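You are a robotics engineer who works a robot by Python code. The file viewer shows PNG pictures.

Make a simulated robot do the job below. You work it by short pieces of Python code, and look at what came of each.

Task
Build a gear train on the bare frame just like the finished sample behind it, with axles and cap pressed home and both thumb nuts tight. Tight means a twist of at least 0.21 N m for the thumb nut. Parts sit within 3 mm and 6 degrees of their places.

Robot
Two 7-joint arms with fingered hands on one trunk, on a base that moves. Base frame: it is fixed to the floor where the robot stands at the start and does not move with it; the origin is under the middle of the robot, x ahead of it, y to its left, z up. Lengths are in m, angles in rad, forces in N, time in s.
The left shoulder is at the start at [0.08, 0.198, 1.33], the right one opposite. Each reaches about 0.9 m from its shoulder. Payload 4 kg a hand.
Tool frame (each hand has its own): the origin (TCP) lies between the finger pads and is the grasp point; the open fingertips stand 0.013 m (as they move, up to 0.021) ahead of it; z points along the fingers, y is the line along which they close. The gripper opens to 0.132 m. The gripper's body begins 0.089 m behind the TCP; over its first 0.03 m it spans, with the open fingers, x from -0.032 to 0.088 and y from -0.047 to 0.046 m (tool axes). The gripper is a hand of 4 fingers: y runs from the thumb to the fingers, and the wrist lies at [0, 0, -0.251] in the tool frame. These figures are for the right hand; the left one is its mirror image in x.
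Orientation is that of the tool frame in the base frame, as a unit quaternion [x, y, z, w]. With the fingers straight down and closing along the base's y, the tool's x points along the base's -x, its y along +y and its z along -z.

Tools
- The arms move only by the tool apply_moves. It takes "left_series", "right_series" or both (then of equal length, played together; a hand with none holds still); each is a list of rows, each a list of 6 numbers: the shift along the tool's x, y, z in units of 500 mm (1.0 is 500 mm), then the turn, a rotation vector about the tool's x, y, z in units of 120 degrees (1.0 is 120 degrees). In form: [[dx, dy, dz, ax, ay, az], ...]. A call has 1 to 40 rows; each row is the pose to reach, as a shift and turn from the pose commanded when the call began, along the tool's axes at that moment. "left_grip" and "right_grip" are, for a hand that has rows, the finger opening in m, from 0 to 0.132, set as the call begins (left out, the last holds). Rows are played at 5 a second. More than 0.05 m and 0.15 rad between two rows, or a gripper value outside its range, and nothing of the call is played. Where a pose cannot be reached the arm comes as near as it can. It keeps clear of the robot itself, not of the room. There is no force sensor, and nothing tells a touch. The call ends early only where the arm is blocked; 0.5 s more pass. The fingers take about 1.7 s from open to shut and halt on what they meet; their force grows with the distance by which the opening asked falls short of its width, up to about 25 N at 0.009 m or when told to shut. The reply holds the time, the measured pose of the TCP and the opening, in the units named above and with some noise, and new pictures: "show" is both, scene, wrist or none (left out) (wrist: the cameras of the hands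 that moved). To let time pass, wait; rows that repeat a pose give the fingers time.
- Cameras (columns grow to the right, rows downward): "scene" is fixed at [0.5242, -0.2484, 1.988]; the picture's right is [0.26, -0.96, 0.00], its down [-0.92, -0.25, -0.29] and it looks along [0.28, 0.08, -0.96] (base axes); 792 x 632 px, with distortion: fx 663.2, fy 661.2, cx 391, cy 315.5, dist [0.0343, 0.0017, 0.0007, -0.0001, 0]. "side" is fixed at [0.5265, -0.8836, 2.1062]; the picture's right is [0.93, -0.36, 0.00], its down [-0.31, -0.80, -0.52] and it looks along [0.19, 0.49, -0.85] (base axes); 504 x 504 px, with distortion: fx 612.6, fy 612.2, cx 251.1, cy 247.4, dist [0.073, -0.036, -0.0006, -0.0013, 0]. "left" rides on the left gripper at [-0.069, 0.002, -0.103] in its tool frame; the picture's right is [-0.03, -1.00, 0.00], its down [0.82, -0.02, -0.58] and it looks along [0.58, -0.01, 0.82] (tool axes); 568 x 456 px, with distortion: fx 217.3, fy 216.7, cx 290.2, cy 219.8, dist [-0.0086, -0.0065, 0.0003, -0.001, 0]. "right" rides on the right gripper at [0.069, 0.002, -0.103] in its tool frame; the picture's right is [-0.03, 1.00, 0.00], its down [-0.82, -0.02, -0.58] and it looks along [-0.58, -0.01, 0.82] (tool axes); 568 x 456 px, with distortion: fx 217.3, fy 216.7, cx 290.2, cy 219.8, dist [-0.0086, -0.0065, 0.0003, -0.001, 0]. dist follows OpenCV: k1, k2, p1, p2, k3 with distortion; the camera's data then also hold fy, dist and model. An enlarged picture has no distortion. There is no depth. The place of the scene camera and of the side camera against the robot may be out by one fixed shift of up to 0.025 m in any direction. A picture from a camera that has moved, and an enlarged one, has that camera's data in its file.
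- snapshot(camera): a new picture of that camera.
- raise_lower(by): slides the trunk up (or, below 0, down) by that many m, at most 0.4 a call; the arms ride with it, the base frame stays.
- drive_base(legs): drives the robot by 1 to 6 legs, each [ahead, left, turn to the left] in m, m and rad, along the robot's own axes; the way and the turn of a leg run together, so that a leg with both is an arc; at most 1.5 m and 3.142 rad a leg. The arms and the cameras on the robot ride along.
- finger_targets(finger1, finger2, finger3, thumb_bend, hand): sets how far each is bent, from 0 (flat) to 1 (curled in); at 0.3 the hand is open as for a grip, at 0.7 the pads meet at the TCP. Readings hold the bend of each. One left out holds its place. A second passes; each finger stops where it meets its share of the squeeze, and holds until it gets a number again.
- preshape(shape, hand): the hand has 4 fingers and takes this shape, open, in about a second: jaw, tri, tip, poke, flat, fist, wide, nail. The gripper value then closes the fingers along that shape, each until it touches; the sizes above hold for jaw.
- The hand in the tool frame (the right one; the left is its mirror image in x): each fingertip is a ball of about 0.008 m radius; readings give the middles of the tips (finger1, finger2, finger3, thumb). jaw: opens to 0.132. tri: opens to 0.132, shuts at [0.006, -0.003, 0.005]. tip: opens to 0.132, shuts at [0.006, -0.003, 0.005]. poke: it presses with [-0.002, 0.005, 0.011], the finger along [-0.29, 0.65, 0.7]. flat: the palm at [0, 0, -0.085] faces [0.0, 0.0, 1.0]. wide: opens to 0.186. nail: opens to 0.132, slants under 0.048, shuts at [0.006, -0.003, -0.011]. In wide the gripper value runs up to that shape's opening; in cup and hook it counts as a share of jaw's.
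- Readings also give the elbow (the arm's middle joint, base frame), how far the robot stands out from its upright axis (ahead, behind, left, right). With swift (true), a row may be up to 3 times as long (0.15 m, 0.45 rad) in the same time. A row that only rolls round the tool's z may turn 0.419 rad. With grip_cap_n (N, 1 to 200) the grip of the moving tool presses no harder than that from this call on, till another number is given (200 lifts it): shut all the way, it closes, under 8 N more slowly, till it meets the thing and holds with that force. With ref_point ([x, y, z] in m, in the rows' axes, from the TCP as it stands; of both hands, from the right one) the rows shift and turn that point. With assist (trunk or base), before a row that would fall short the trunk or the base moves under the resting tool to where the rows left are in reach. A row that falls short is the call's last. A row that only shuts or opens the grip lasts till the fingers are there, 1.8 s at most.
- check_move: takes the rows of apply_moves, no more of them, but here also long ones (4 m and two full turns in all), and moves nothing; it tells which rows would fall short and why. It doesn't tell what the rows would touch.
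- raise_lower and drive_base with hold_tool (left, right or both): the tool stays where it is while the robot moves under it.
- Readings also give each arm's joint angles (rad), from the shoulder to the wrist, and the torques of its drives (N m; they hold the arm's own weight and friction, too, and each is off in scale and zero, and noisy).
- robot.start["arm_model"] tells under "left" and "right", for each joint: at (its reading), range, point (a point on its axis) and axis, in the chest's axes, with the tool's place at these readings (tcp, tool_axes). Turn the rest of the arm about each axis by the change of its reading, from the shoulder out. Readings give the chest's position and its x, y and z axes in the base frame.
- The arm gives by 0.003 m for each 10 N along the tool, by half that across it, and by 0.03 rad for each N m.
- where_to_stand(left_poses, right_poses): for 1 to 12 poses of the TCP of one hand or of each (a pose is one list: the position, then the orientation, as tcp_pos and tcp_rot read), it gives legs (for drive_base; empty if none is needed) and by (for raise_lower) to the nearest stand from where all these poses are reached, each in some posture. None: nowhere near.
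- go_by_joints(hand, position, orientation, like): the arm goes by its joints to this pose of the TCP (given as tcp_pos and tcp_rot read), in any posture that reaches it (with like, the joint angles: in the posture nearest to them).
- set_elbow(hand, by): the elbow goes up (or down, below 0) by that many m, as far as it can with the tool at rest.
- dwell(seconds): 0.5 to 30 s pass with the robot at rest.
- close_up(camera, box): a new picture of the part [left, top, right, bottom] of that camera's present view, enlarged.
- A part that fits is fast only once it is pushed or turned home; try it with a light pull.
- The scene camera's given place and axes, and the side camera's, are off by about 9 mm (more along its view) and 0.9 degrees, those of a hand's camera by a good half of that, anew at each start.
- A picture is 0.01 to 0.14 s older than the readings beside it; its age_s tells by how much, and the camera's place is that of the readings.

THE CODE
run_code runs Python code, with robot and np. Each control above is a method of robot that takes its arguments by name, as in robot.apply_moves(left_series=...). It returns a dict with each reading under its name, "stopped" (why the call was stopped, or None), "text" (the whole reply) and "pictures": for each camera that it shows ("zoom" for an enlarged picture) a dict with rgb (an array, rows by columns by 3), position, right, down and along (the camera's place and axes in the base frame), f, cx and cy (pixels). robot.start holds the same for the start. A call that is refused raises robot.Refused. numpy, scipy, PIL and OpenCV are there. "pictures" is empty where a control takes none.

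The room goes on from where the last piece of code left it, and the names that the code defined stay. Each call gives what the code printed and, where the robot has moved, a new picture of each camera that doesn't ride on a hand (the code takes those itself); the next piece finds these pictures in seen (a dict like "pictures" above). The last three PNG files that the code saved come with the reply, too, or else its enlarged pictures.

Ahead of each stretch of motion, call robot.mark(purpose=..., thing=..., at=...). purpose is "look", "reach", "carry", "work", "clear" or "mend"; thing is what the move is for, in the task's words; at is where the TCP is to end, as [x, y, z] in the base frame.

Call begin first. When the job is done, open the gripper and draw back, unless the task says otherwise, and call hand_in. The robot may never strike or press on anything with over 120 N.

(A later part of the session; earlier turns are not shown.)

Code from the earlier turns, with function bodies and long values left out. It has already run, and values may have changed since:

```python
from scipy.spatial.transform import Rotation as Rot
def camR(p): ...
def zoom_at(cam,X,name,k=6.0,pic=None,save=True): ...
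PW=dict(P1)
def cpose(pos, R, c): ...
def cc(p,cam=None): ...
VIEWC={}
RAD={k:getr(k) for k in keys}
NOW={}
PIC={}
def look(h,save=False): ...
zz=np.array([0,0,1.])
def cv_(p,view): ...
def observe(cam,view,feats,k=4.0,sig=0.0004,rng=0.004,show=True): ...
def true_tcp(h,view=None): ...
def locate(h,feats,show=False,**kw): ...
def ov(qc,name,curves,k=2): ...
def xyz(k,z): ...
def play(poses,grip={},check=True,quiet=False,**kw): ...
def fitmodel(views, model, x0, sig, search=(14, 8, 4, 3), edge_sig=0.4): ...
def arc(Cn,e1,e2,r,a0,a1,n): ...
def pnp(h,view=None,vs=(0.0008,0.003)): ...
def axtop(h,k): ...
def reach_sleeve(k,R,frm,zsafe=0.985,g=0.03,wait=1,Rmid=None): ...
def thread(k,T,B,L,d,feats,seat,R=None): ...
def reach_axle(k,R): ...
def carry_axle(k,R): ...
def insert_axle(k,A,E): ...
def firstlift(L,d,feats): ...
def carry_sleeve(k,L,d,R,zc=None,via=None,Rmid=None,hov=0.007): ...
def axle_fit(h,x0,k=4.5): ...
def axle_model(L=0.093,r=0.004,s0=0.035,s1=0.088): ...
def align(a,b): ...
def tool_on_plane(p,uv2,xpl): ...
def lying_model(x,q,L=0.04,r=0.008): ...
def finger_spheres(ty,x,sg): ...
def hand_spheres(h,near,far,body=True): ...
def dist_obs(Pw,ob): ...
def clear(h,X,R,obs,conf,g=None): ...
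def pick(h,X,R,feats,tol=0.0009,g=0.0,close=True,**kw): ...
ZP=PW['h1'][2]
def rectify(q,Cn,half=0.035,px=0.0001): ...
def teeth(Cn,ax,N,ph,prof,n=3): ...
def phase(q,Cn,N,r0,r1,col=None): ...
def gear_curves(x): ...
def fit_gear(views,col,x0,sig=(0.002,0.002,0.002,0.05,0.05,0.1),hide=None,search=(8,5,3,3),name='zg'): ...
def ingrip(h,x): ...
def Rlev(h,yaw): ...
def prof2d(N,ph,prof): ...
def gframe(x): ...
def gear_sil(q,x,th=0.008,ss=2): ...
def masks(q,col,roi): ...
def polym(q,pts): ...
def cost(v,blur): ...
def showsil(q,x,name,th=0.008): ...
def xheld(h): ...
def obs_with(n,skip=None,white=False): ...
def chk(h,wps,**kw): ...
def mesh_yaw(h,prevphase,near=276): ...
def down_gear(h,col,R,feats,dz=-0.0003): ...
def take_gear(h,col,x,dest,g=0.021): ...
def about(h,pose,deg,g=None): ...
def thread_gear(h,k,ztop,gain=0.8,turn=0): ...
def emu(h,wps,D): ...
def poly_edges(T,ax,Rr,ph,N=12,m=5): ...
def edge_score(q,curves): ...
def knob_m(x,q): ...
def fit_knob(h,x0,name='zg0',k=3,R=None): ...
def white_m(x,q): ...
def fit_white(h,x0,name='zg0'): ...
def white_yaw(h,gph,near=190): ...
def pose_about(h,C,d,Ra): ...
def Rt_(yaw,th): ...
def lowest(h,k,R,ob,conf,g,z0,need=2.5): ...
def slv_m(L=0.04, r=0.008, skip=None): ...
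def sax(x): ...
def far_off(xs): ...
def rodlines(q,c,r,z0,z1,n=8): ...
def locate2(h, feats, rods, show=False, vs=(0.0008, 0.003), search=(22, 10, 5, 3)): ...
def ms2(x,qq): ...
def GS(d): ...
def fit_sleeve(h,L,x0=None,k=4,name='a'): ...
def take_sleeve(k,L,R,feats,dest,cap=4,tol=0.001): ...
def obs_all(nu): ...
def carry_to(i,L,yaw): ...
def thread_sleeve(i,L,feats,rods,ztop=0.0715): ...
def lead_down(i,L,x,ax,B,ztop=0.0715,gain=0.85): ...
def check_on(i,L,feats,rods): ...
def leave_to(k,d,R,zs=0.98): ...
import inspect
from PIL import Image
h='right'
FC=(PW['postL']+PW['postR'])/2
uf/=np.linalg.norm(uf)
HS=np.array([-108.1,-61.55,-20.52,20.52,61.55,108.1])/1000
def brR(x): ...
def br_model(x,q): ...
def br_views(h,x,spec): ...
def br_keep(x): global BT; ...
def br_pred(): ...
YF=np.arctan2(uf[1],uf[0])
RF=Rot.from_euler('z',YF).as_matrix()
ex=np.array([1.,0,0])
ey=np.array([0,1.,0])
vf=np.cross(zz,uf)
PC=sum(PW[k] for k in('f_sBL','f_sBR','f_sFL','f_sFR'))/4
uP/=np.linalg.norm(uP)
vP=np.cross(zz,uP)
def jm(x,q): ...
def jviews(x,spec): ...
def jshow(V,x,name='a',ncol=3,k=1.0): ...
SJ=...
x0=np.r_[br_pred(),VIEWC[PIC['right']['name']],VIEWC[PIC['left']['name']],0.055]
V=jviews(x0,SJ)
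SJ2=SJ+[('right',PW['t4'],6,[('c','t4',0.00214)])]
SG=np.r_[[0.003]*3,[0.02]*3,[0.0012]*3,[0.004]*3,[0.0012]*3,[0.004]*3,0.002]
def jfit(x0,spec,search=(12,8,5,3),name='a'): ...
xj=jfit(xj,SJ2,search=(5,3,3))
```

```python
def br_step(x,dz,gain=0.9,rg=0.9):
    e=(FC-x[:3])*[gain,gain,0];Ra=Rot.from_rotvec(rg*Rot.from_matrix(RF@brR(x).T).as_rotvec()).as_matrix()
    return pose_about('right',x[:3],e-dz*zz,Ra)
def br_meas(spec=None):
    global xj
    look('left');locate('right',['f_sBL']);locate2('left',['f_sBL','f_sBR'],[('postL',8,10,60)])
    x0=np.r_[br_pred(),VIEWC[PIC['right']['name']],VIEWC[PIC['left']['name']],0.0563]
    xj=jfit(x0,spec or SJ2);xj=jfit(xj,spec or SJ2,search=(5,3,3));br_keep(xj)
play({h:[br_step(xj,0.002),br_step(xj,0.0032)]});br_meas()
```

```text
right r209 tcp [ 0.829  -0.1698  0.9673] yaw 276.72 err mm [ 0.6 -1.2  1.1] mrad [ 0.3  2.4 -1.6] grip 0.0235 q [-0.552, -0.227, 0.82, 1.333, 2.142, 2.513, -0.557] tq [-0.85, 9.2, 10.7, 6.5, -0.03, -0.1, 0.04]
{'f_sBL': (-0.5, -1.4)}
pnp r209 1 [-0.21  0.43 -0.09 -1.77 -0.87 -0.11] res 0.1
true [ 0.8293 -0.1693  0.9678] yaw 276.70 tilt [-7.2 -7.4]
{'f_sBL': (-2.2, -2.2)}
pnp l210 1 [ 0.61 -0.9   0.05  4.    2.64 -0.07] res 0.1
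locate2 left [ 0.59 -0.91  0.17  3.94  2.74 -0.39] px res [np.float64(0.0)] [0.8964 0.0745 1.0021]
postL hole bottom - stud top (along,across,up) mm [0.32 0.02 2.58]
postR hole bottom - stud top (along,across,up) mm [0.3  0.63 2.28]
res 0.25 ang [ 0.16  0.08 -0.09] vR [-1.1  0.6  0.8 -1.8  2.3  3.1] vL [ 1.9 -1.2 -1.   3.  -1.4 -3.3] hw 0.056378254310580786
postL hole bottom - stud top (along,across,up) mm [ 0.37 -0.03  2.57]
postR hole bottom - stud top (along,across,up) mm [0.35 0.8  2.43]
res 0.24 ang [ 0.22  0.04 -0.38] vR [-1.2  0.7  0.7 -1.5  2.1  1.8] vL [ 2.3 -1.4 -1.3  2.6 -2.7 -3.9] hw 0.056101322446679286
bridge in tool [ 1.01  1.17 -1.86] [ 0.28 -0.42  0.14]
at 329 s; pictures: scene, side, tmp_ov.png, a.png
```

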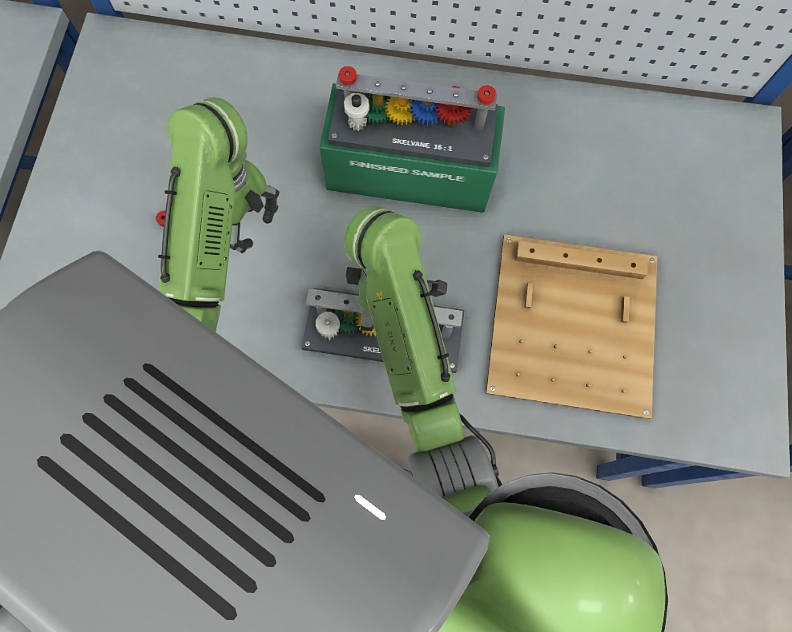

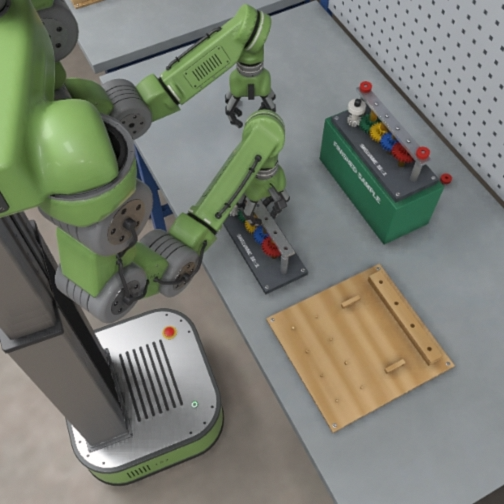

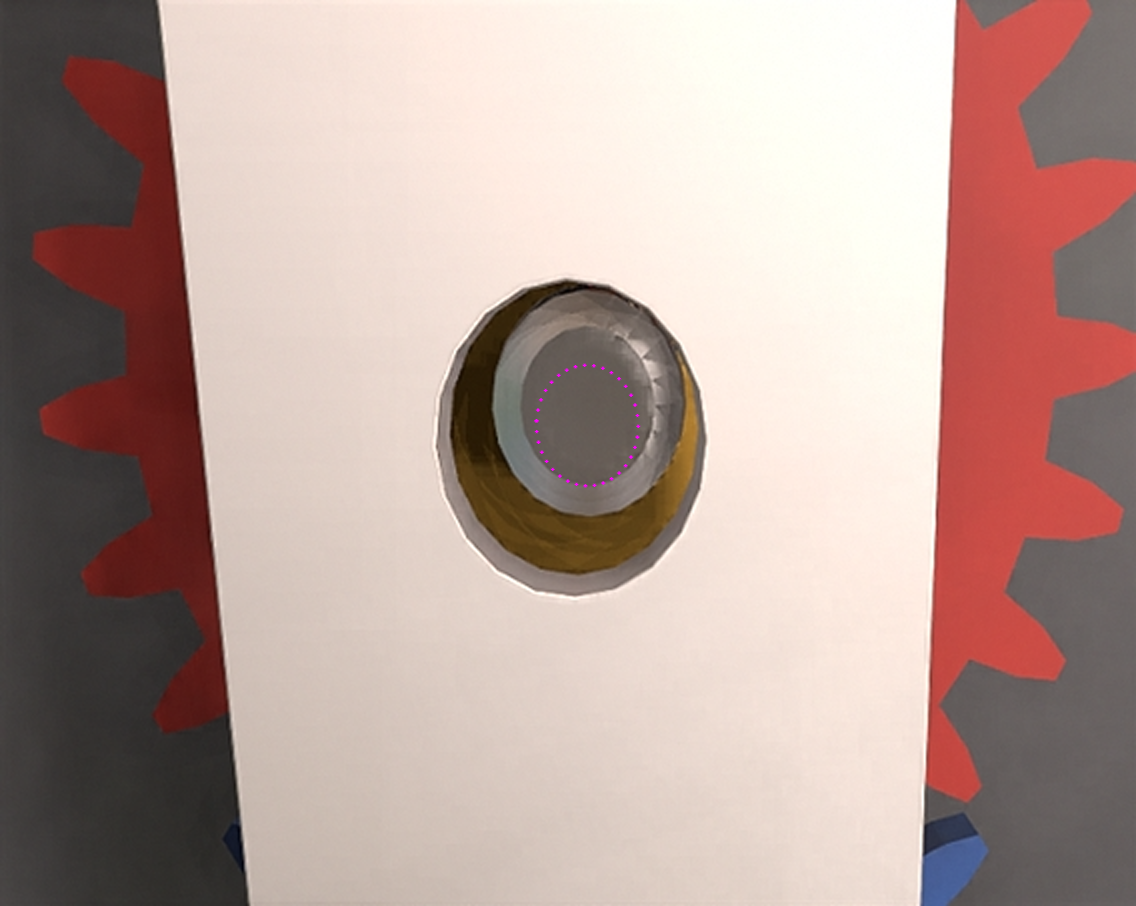

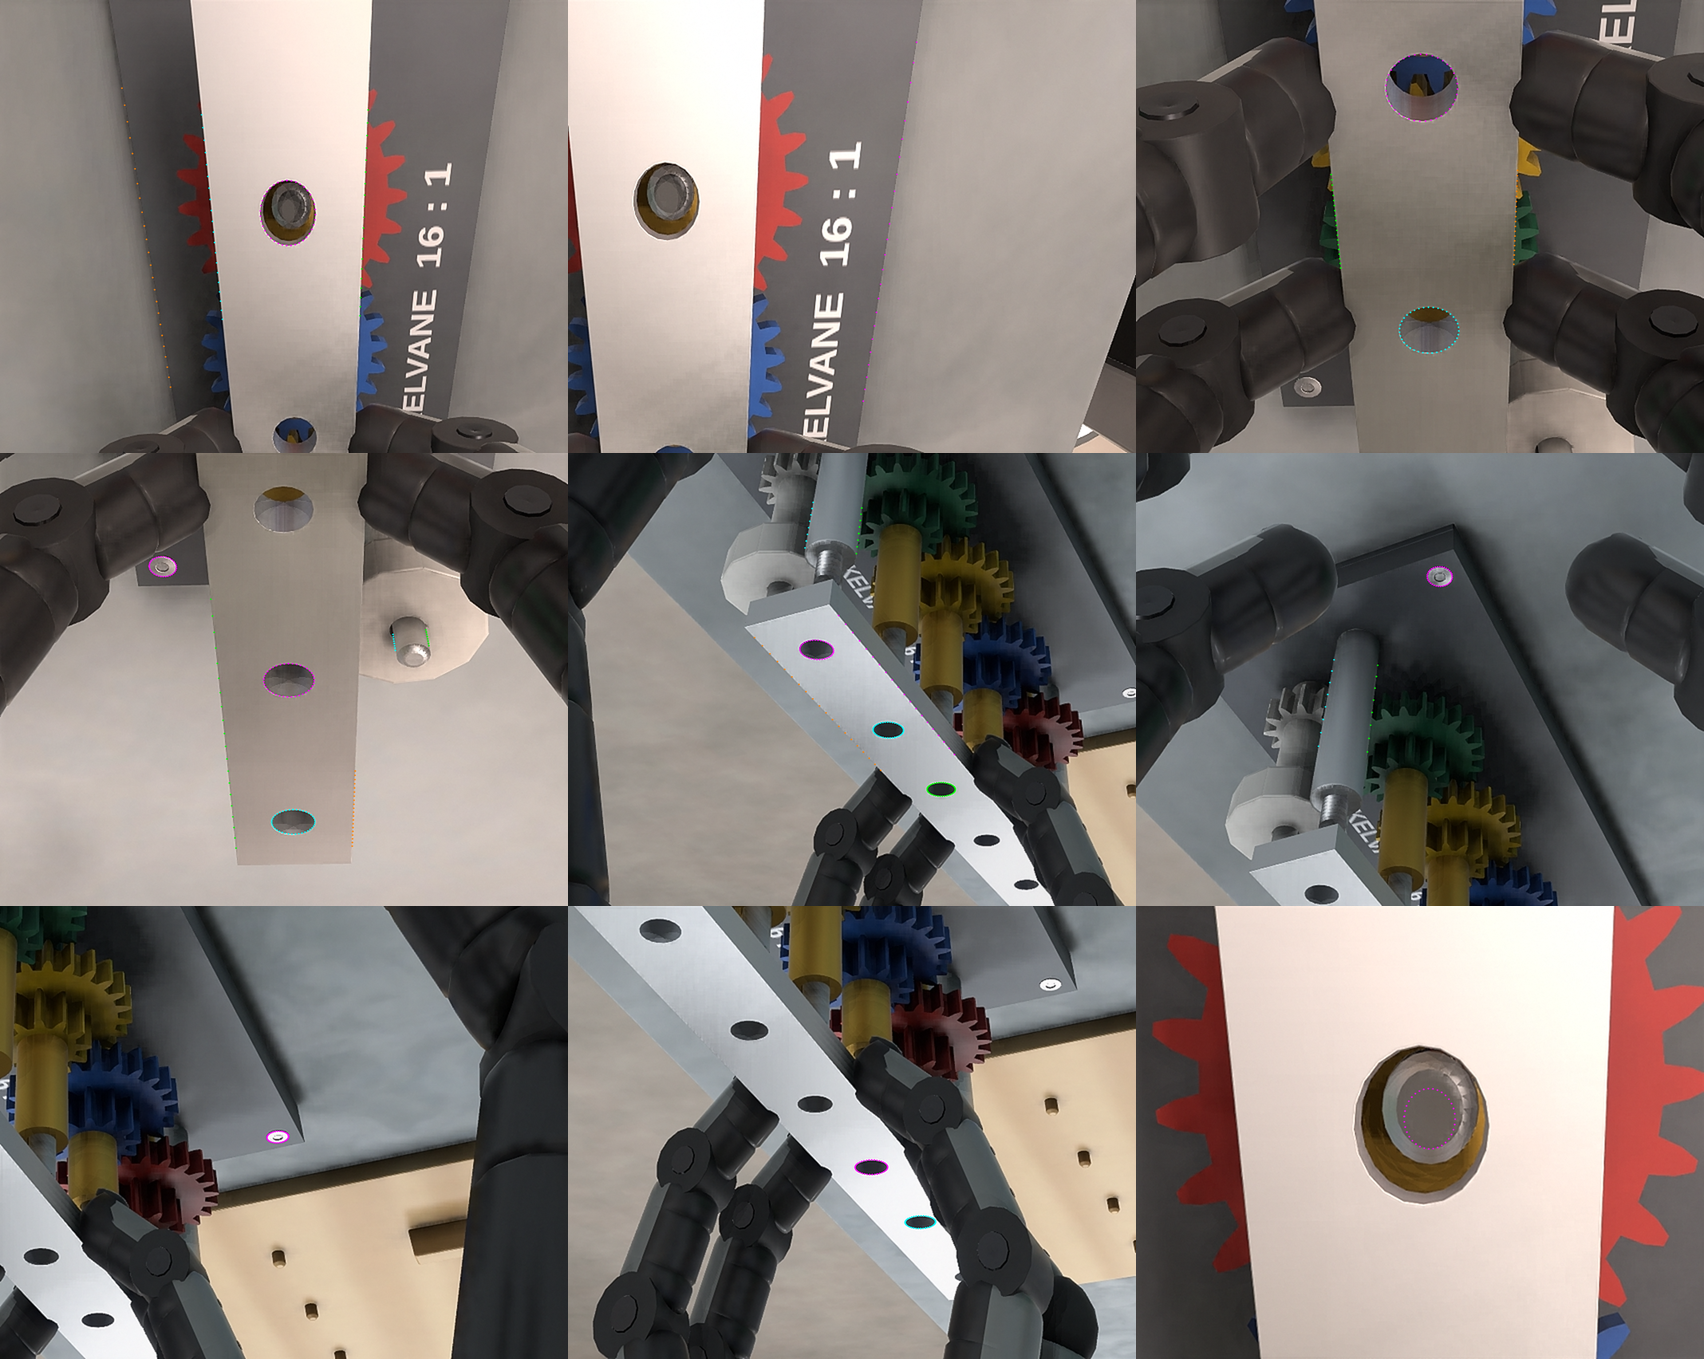

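```python
SJ2=SJ+[('right',PW['t4'],6,[('c','t4',0.004,0.0012),('c','t4',0.0028)])]
x0=np.r_[br_pred(),VIEWC[PIC['right']['name']],VIEWC[PIC['left']['name']],0.0563]
xj=jfit(x0,SJ2,search=(14,8,5,3));xj=jfit(xj,SJ2,search=(5,3,3));br_keep(xj)
```

```text
postL hole bottom - stud top (along,across,up) mm [-0.3   0.18  2.4 ]
postR hole bottom - stud top (along,across,up) mm [-0.33  0.88  2.49]
res 0.24 ang [ 0.19 -0.02 -0.27] vR [-1.6  1.4  1.2 -0.   4.5  4.1] vL [ 1.8 -1.9 -0.4  0.9 -1.3 -3.5] hw 0.056453121055972666
postL hole bottom - stud top (along,across,up) mm [-0.31  0.24  2.34]
postR hole bottom - stud top (along,across,up) mm [-0.34  0.86  2.4 ]
res 0.24 ang [ 0.16 -0.02 -0.17] vR [-1.6  1.4  1.2 -0.1  4.6  4.4] vL [ 1.7 -2.1 -0.2  0.3 -1.3 -3.8] hw 0.056456624235667316
bridge in tool [ 1.02  1.18 -1.87] [ 0.7  -0.45  0.15]
at 329 s; pictures: tmp_ov.png, a.png
```

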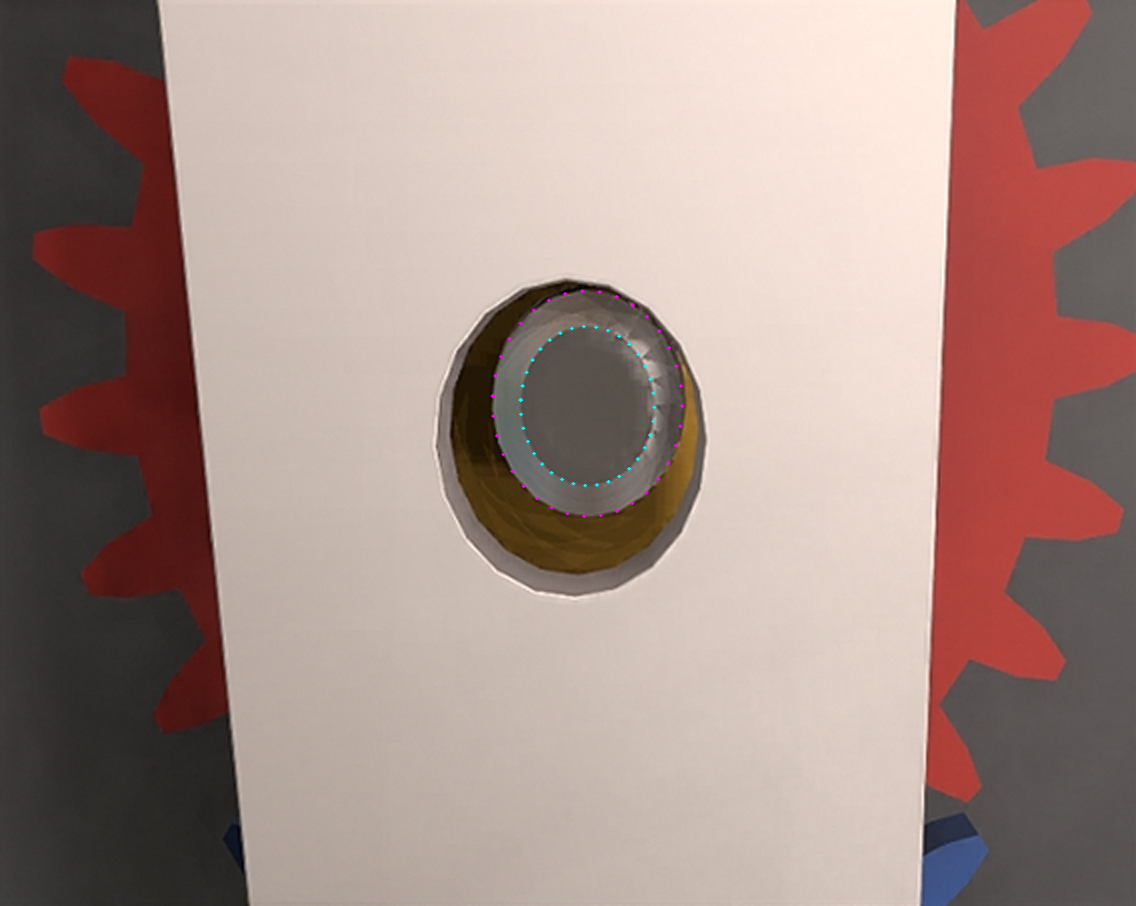

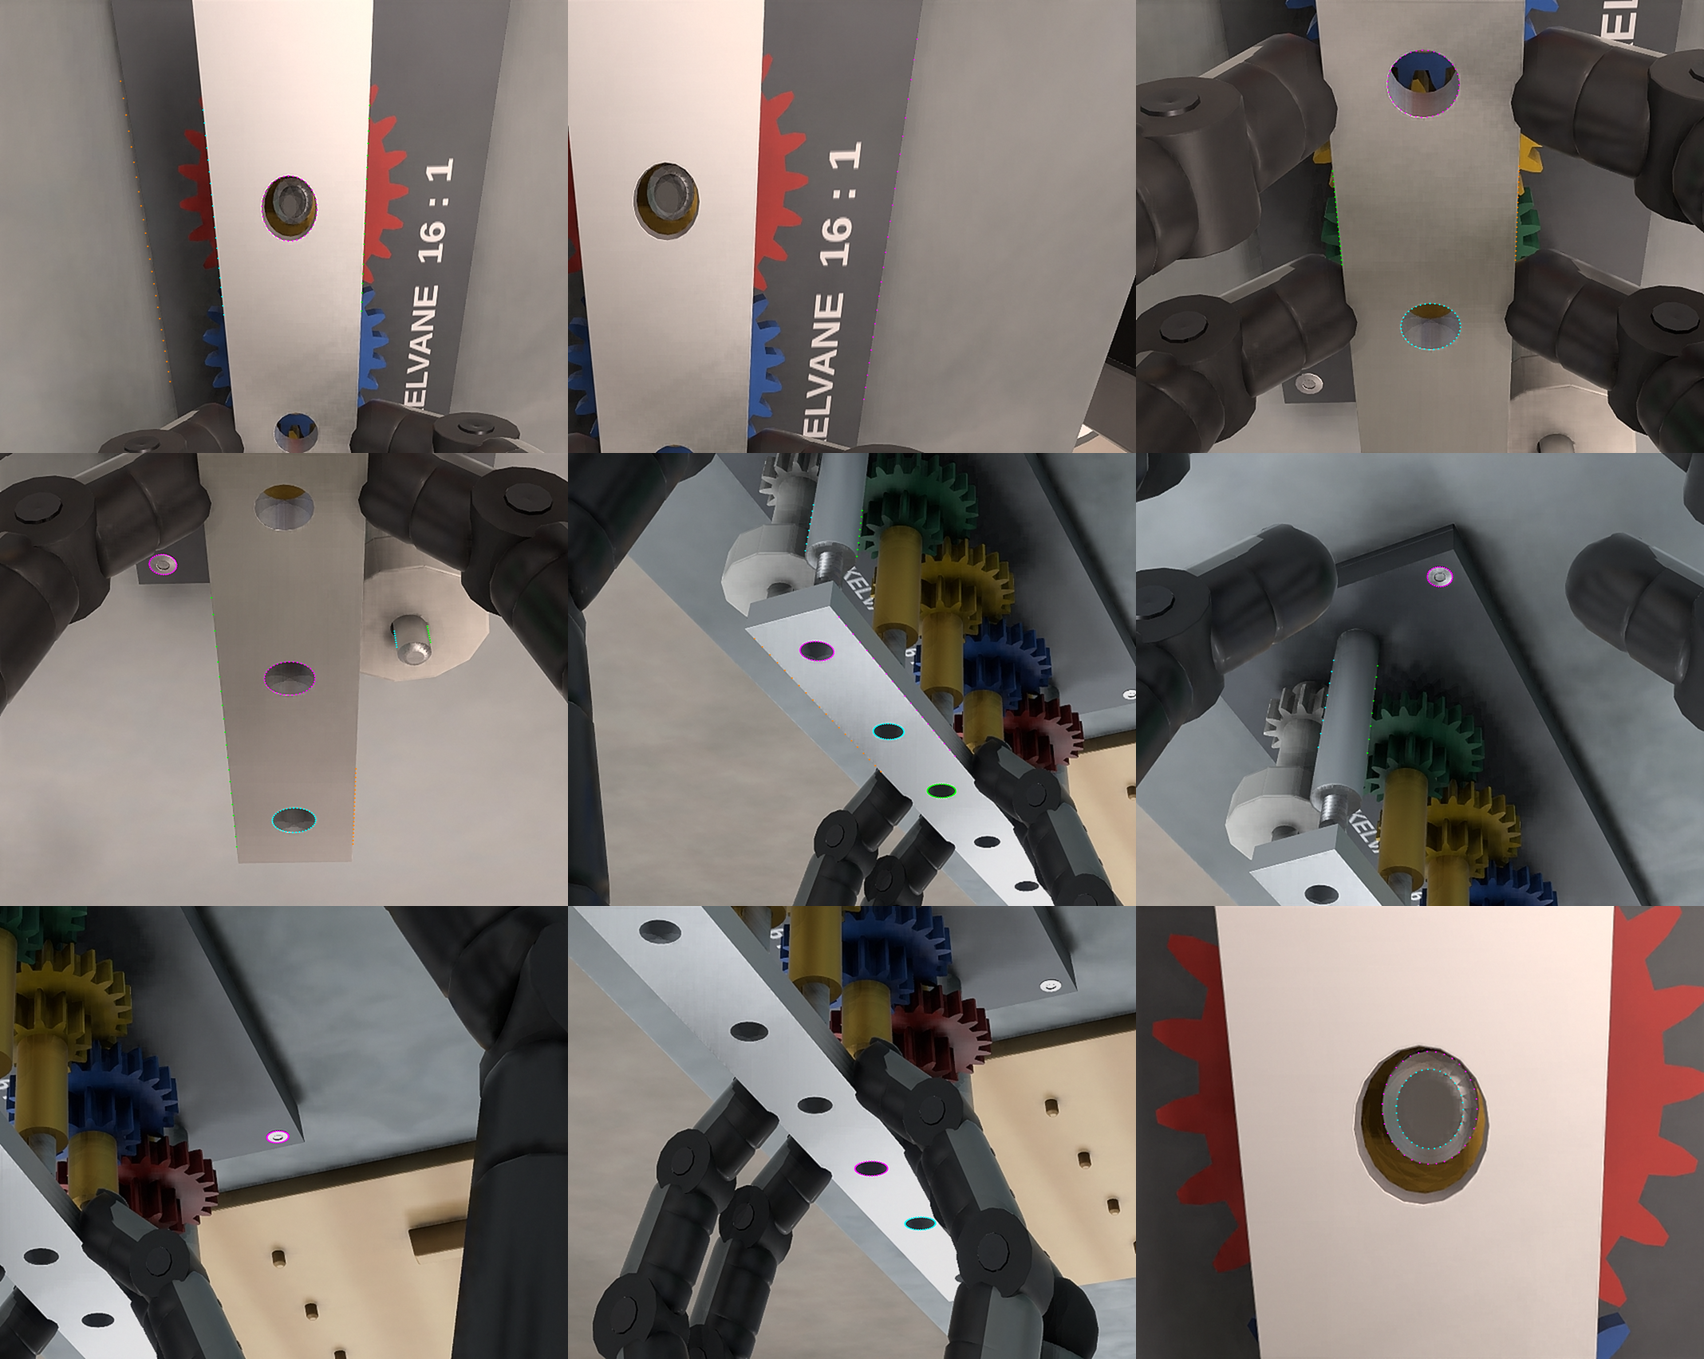

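```python
play({h:[br_step(xj,0.001,0.8,0.6),br_step(xj,0.003,0.8,0.6),br_step(xj,0.0055,0.8,0.6)]});br_meas()
```

```text
right r211 tcp [ 0.828  -0.1707  0.9625] yaw 276.67 err mm [-0.1 -1.7  1.8] mrad [-1.3  3.4 -0.7] grip 0.0235 q [-0.552, -0.227, 0.801, 1.342, 2.157, 2.494, -0.541] tq [-0.97, 8.11, 10.07, 6.6, 0.14, 0.19, 0.05]
{'f_sBL': (-0.2, -1.7)}
pnp r211 1 [-0.08  0.54 -0.1  -2.19 -0.35 -0.25] res 0.1
true [ 0.828  -0.1701  0.9631] yaw 276.67 tilt [-6.9 -8.2]
{'f_sBL': (-2.2, -2.1)}
pnp l212 1 [ 0.62 -0.89  0.05  3.95  2.7  -0.08] res 0.1
locate2 left [ 0.61 -0.89  0.21  3.91  2.77 -0.78] px res [np.float64(0.1)] [0.8966 0.0746 1.002 ]
postL hole bottom - stud top (along,across,up) mm [ 1.31 -1.24 -2.23]
postR hole bottom - stud top (along,across,up) mm [ 1.28 -1.05 -2.99]
res 0.25 ang [ 0.05  0.2  -0.21] vR [-0.5  0.   0.9 -3.9  0.2 -0.4] vL [ 2.1 -0.4 -2.   5.4 -1.7 -2.9] hw 0.056066141937611766
postL hole bottom - stud top (along,across,up) mm [ 1.34 -1.24 -2.03]
postR hole bottom - stud top (along,across,up) mm [ 1.31 -1.07 -2.77]
res 0.25 ang [ 0.05  0.2  -0.29] vR [-0.5  0.2  0.7 -3.7  0.3 -0.3] vL [ 2.6 -0.4 -2.8  6.1 -3.3 -3. ] hw 0.05610885510948794
bridge in tool [ 1.04  1.06 -1.9 ] [ 0.18 -0.53  0.3 ]
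at 329 s; pictures: scene, side, tmp_ov.png, a.png
```

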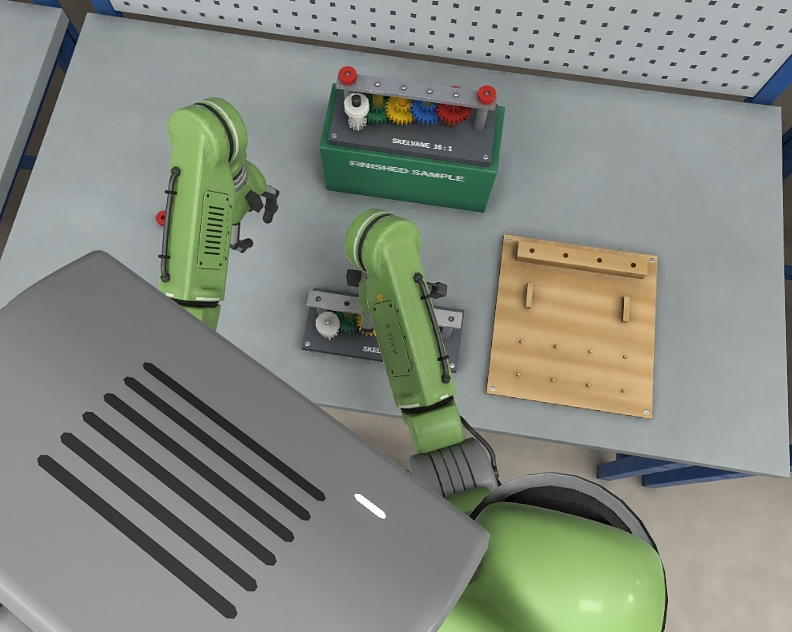

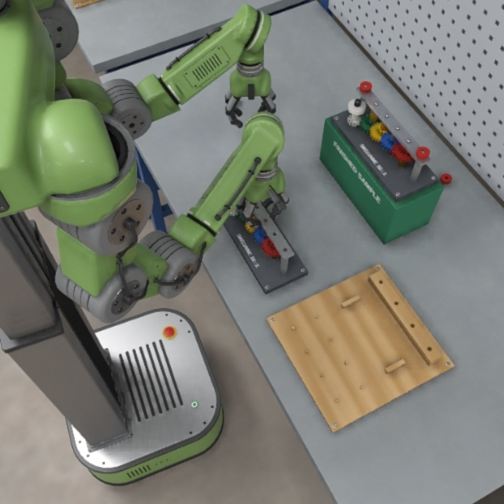

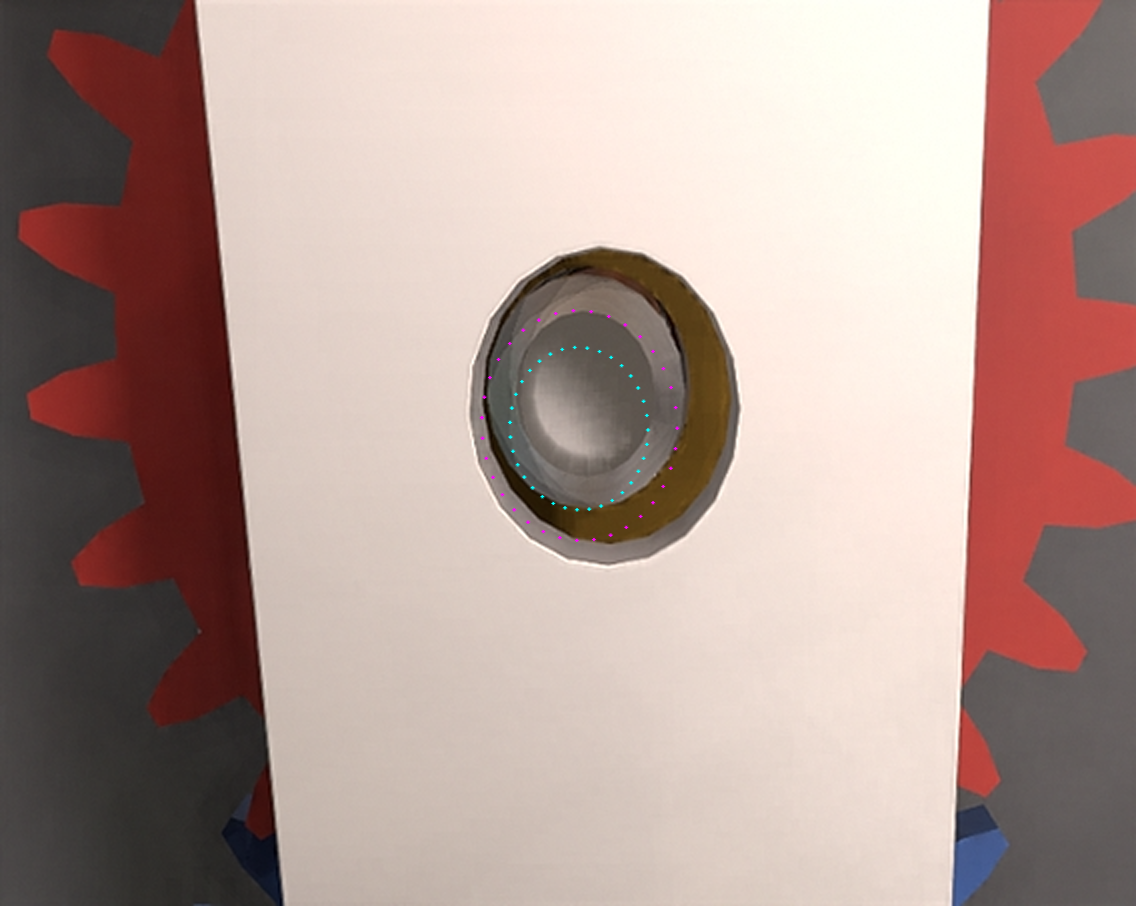

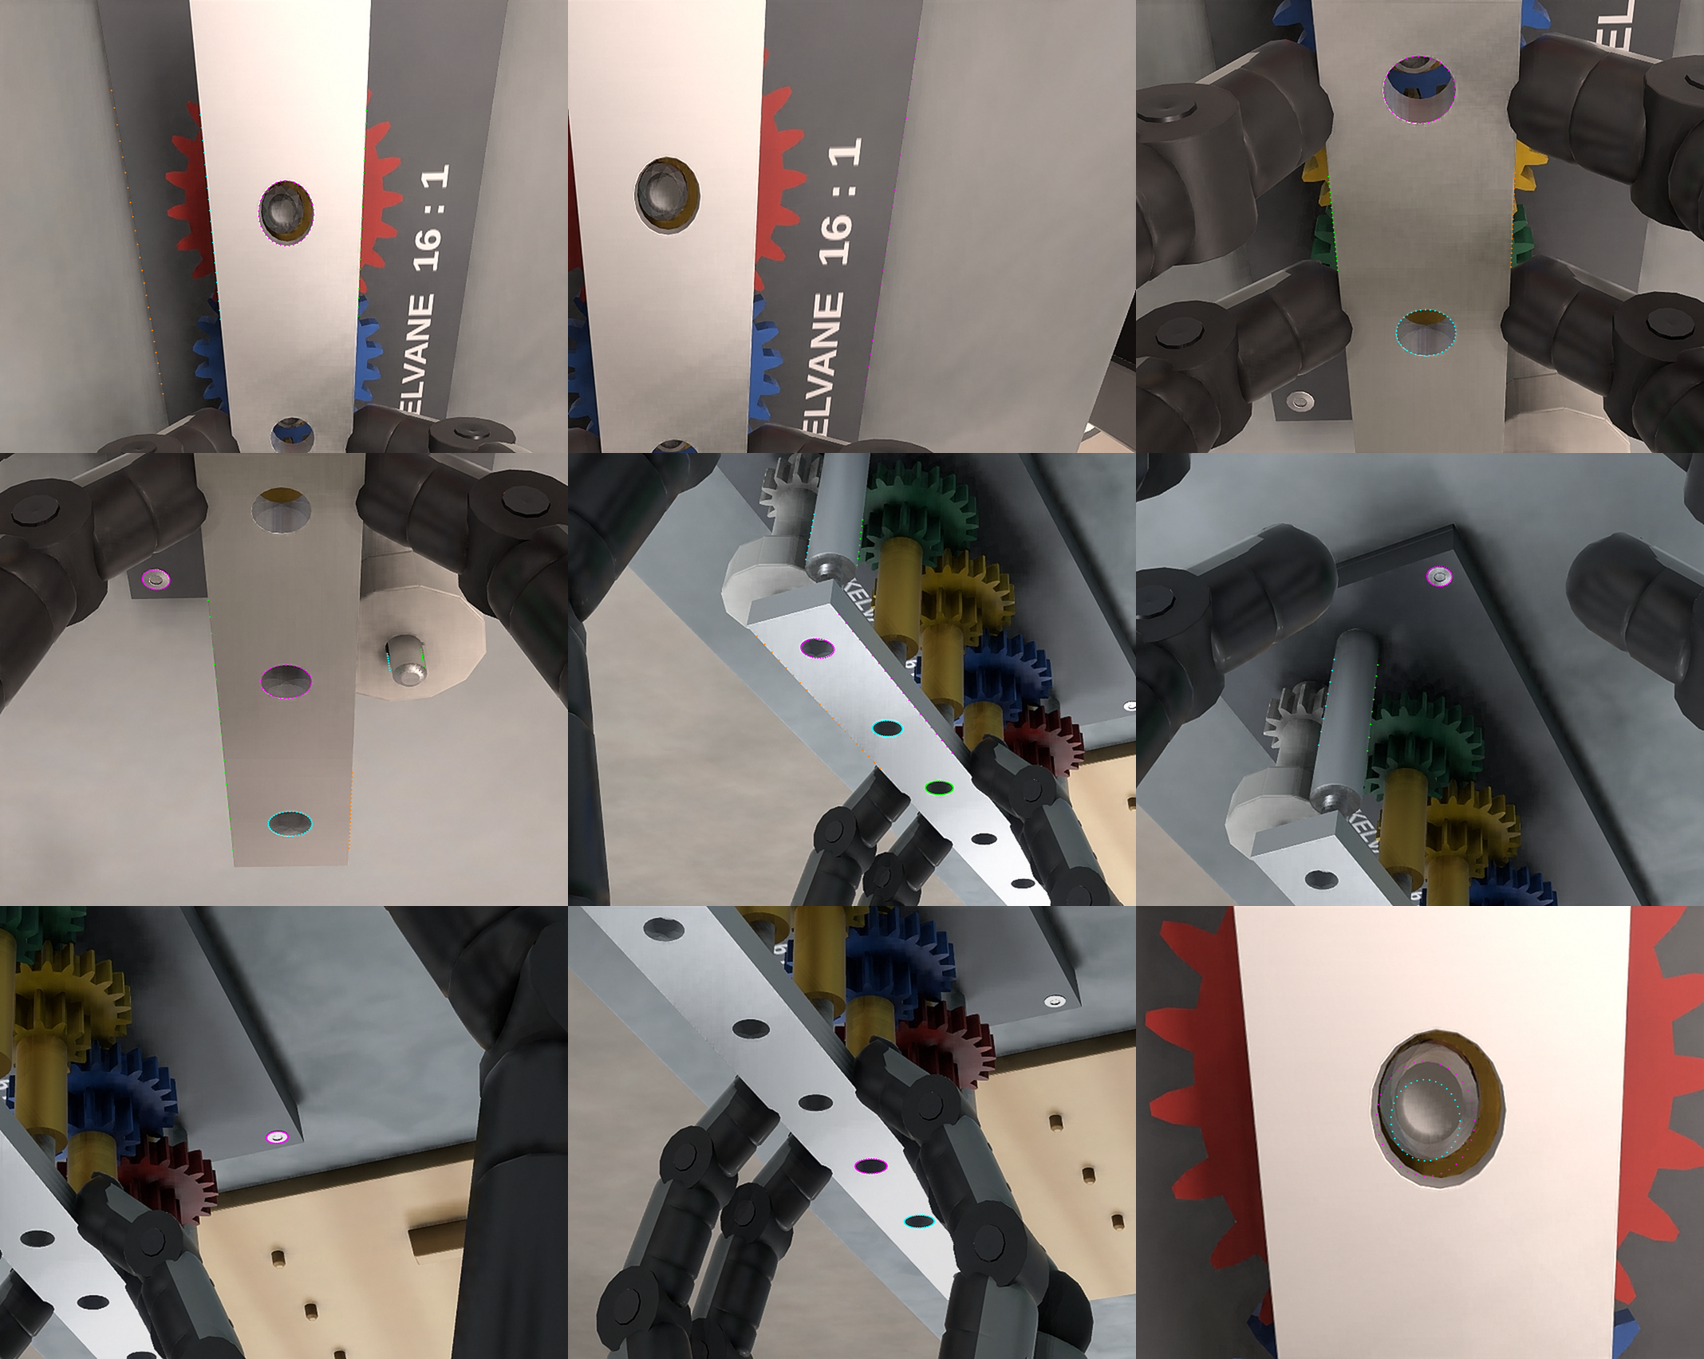

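```python
VR0=np.array([-1.3,1.4,1.2,-0.1,4.0,3.5])/1000;VL0=np.array([1.5,-1.6,-0.2,1.5,-0.5,-3])/1000
def br_meas(spec=None,new=True):
    global xj
    if new:look('left')
    VIEWC[PIC['right']['name']]=VR0.copy();NOW['right']=true_tcp('right')
    x0=np.r_[br_pred(),VR0,VL0,0.0564]
    xj=jfit(x0,spec or SJ2,search=(14,8,5,3));br_keep(xj)
br_meas(new=False)
```

```text
postL hole bottom - stud top (along,across,up) mm [ 0.12 -0.65 -2.49]
postR hole bottom - stud top (along,across,up) mm [ 0.1  -0.7  -2.84]
res 0.24 ang [-0.01  0.09 -0.14] vR [-1.5  1.3  1.6 -1.2  5.2  4.4] vL [ 1.8 -1.9 -0.2  1.  -1.1 -3.5] hw 0.056445246146583646
bridge in tool [ 1.03  1.06 -1.87] [ 0.72 -0.56  0.3 ]
at 329 s; pictures: tmp_ov.png, a.png
```

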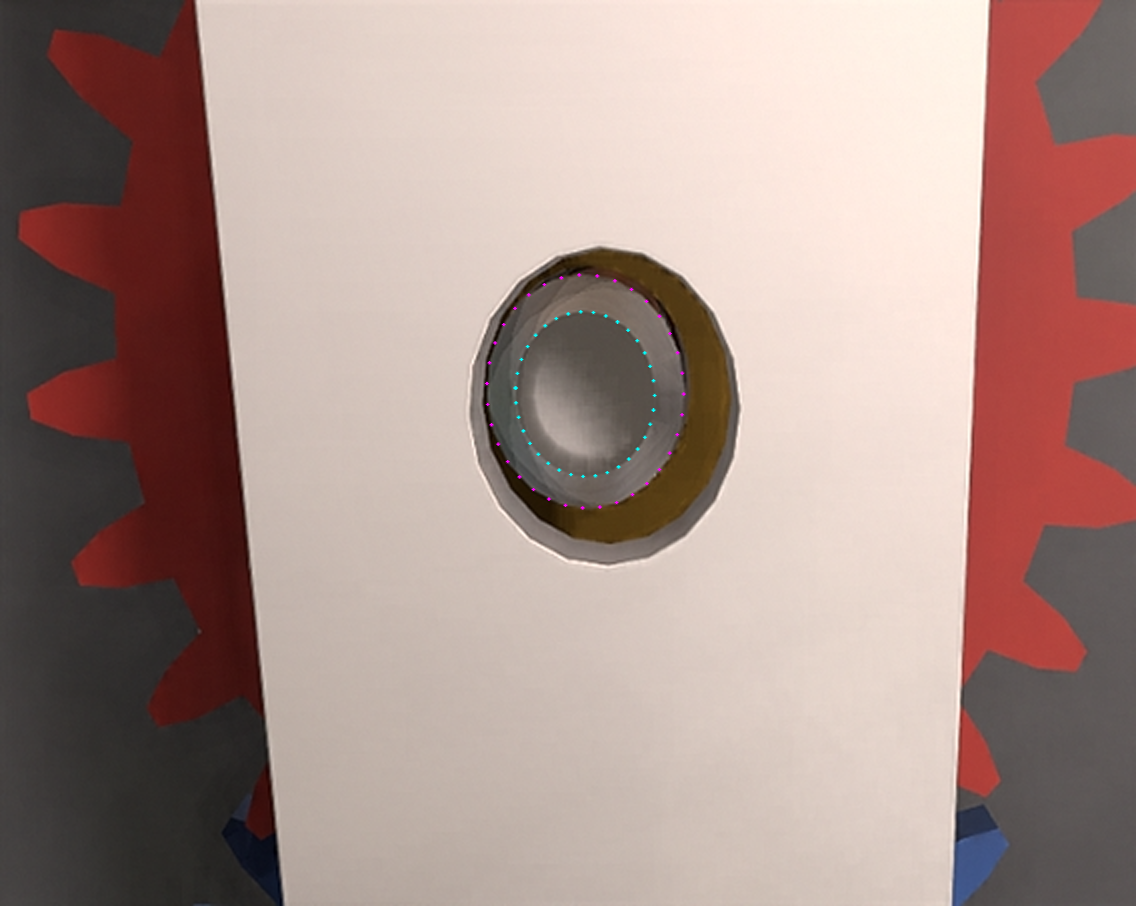

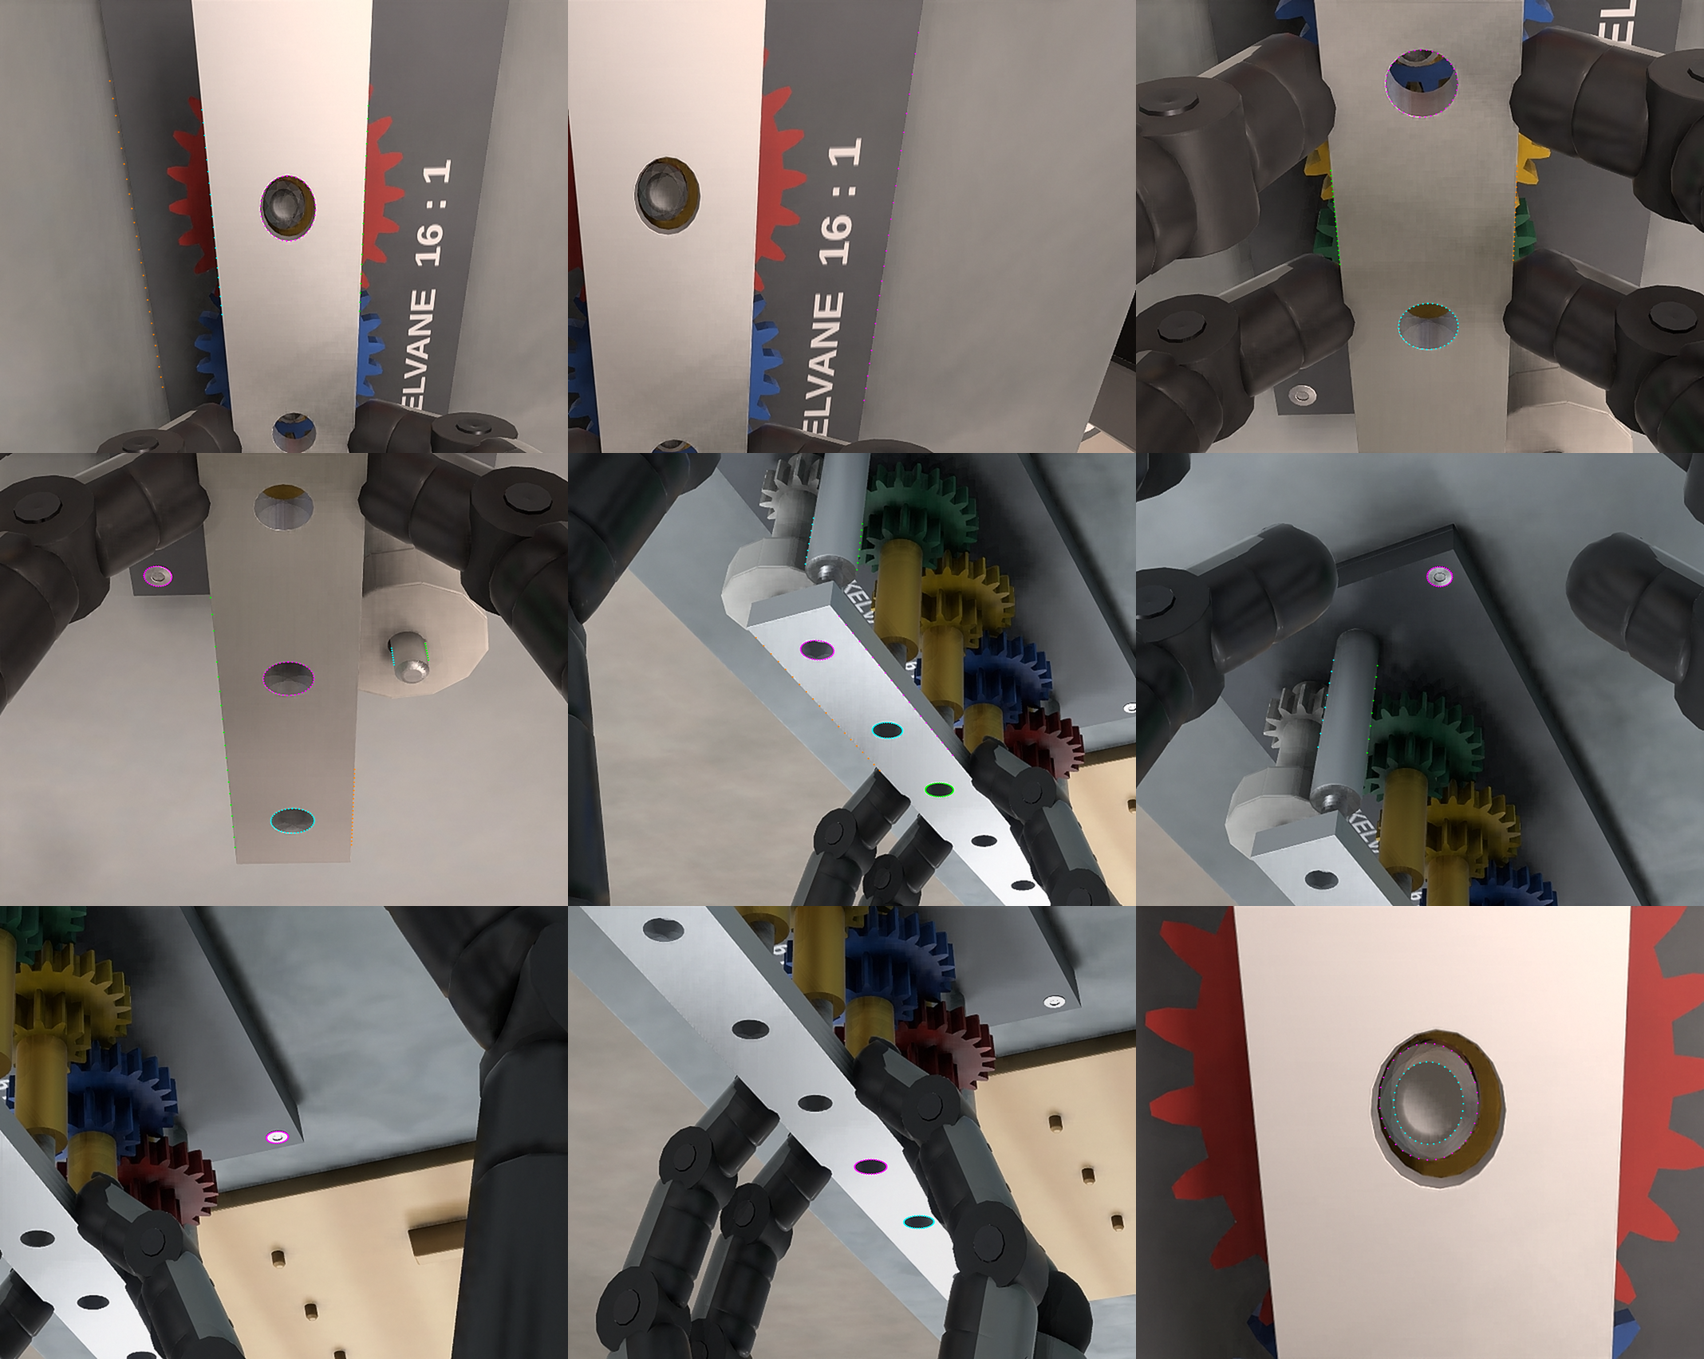

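```python
play({h:[br_step(xj,d,0.7,0.5) for d in(0.003,0.0065,0.0095,0.0135,0.0172)]})
SJ2=SJ+[('right',PW['t4'],6,[('c','t4',0.004,0.0012),('c','t4',0.0028)])]
br_meas();print('top over plate',(xj[2]-ZP)*1000)
```

```text
right r213 tcp [ 0.8276 -0.1698  0.9442] yaw 276.69 err mm [-0.9 -0.9  0.6] mrad [ 0.1  5.4 -0.5] grip 0.0235 q [-0.553, -0.208, 0.735, 1.353, 2.213, 2.419, -0.485] tq [-1.39, 6.62, 9.65, 6.32, 0.22, 0.36, 0.03]
postL hole bottom - stud top (along,across,up) mm [ -0.1   -0.77 -20.19]
postR hole bottom - stud top (along,across,up) mm [ -0.12  -0.44 -20.5 ]
res 0.24 ang [ 0.09  0.08 -0.03] vR [-1.4  1.2  0.8 -0.1  2.7  0.9] vL [ 1.3 -1.9 -0.   1.2  0.3 -3. ] hw 0.05595721734354083
bridge in tool [ 1.07  0.96 -2.04] [ 0.64 -0.58  0.3 ]
top over plate 77.98055331158815
at 331 s; pictures: scene, side, tmp_ov.png, a.png
```

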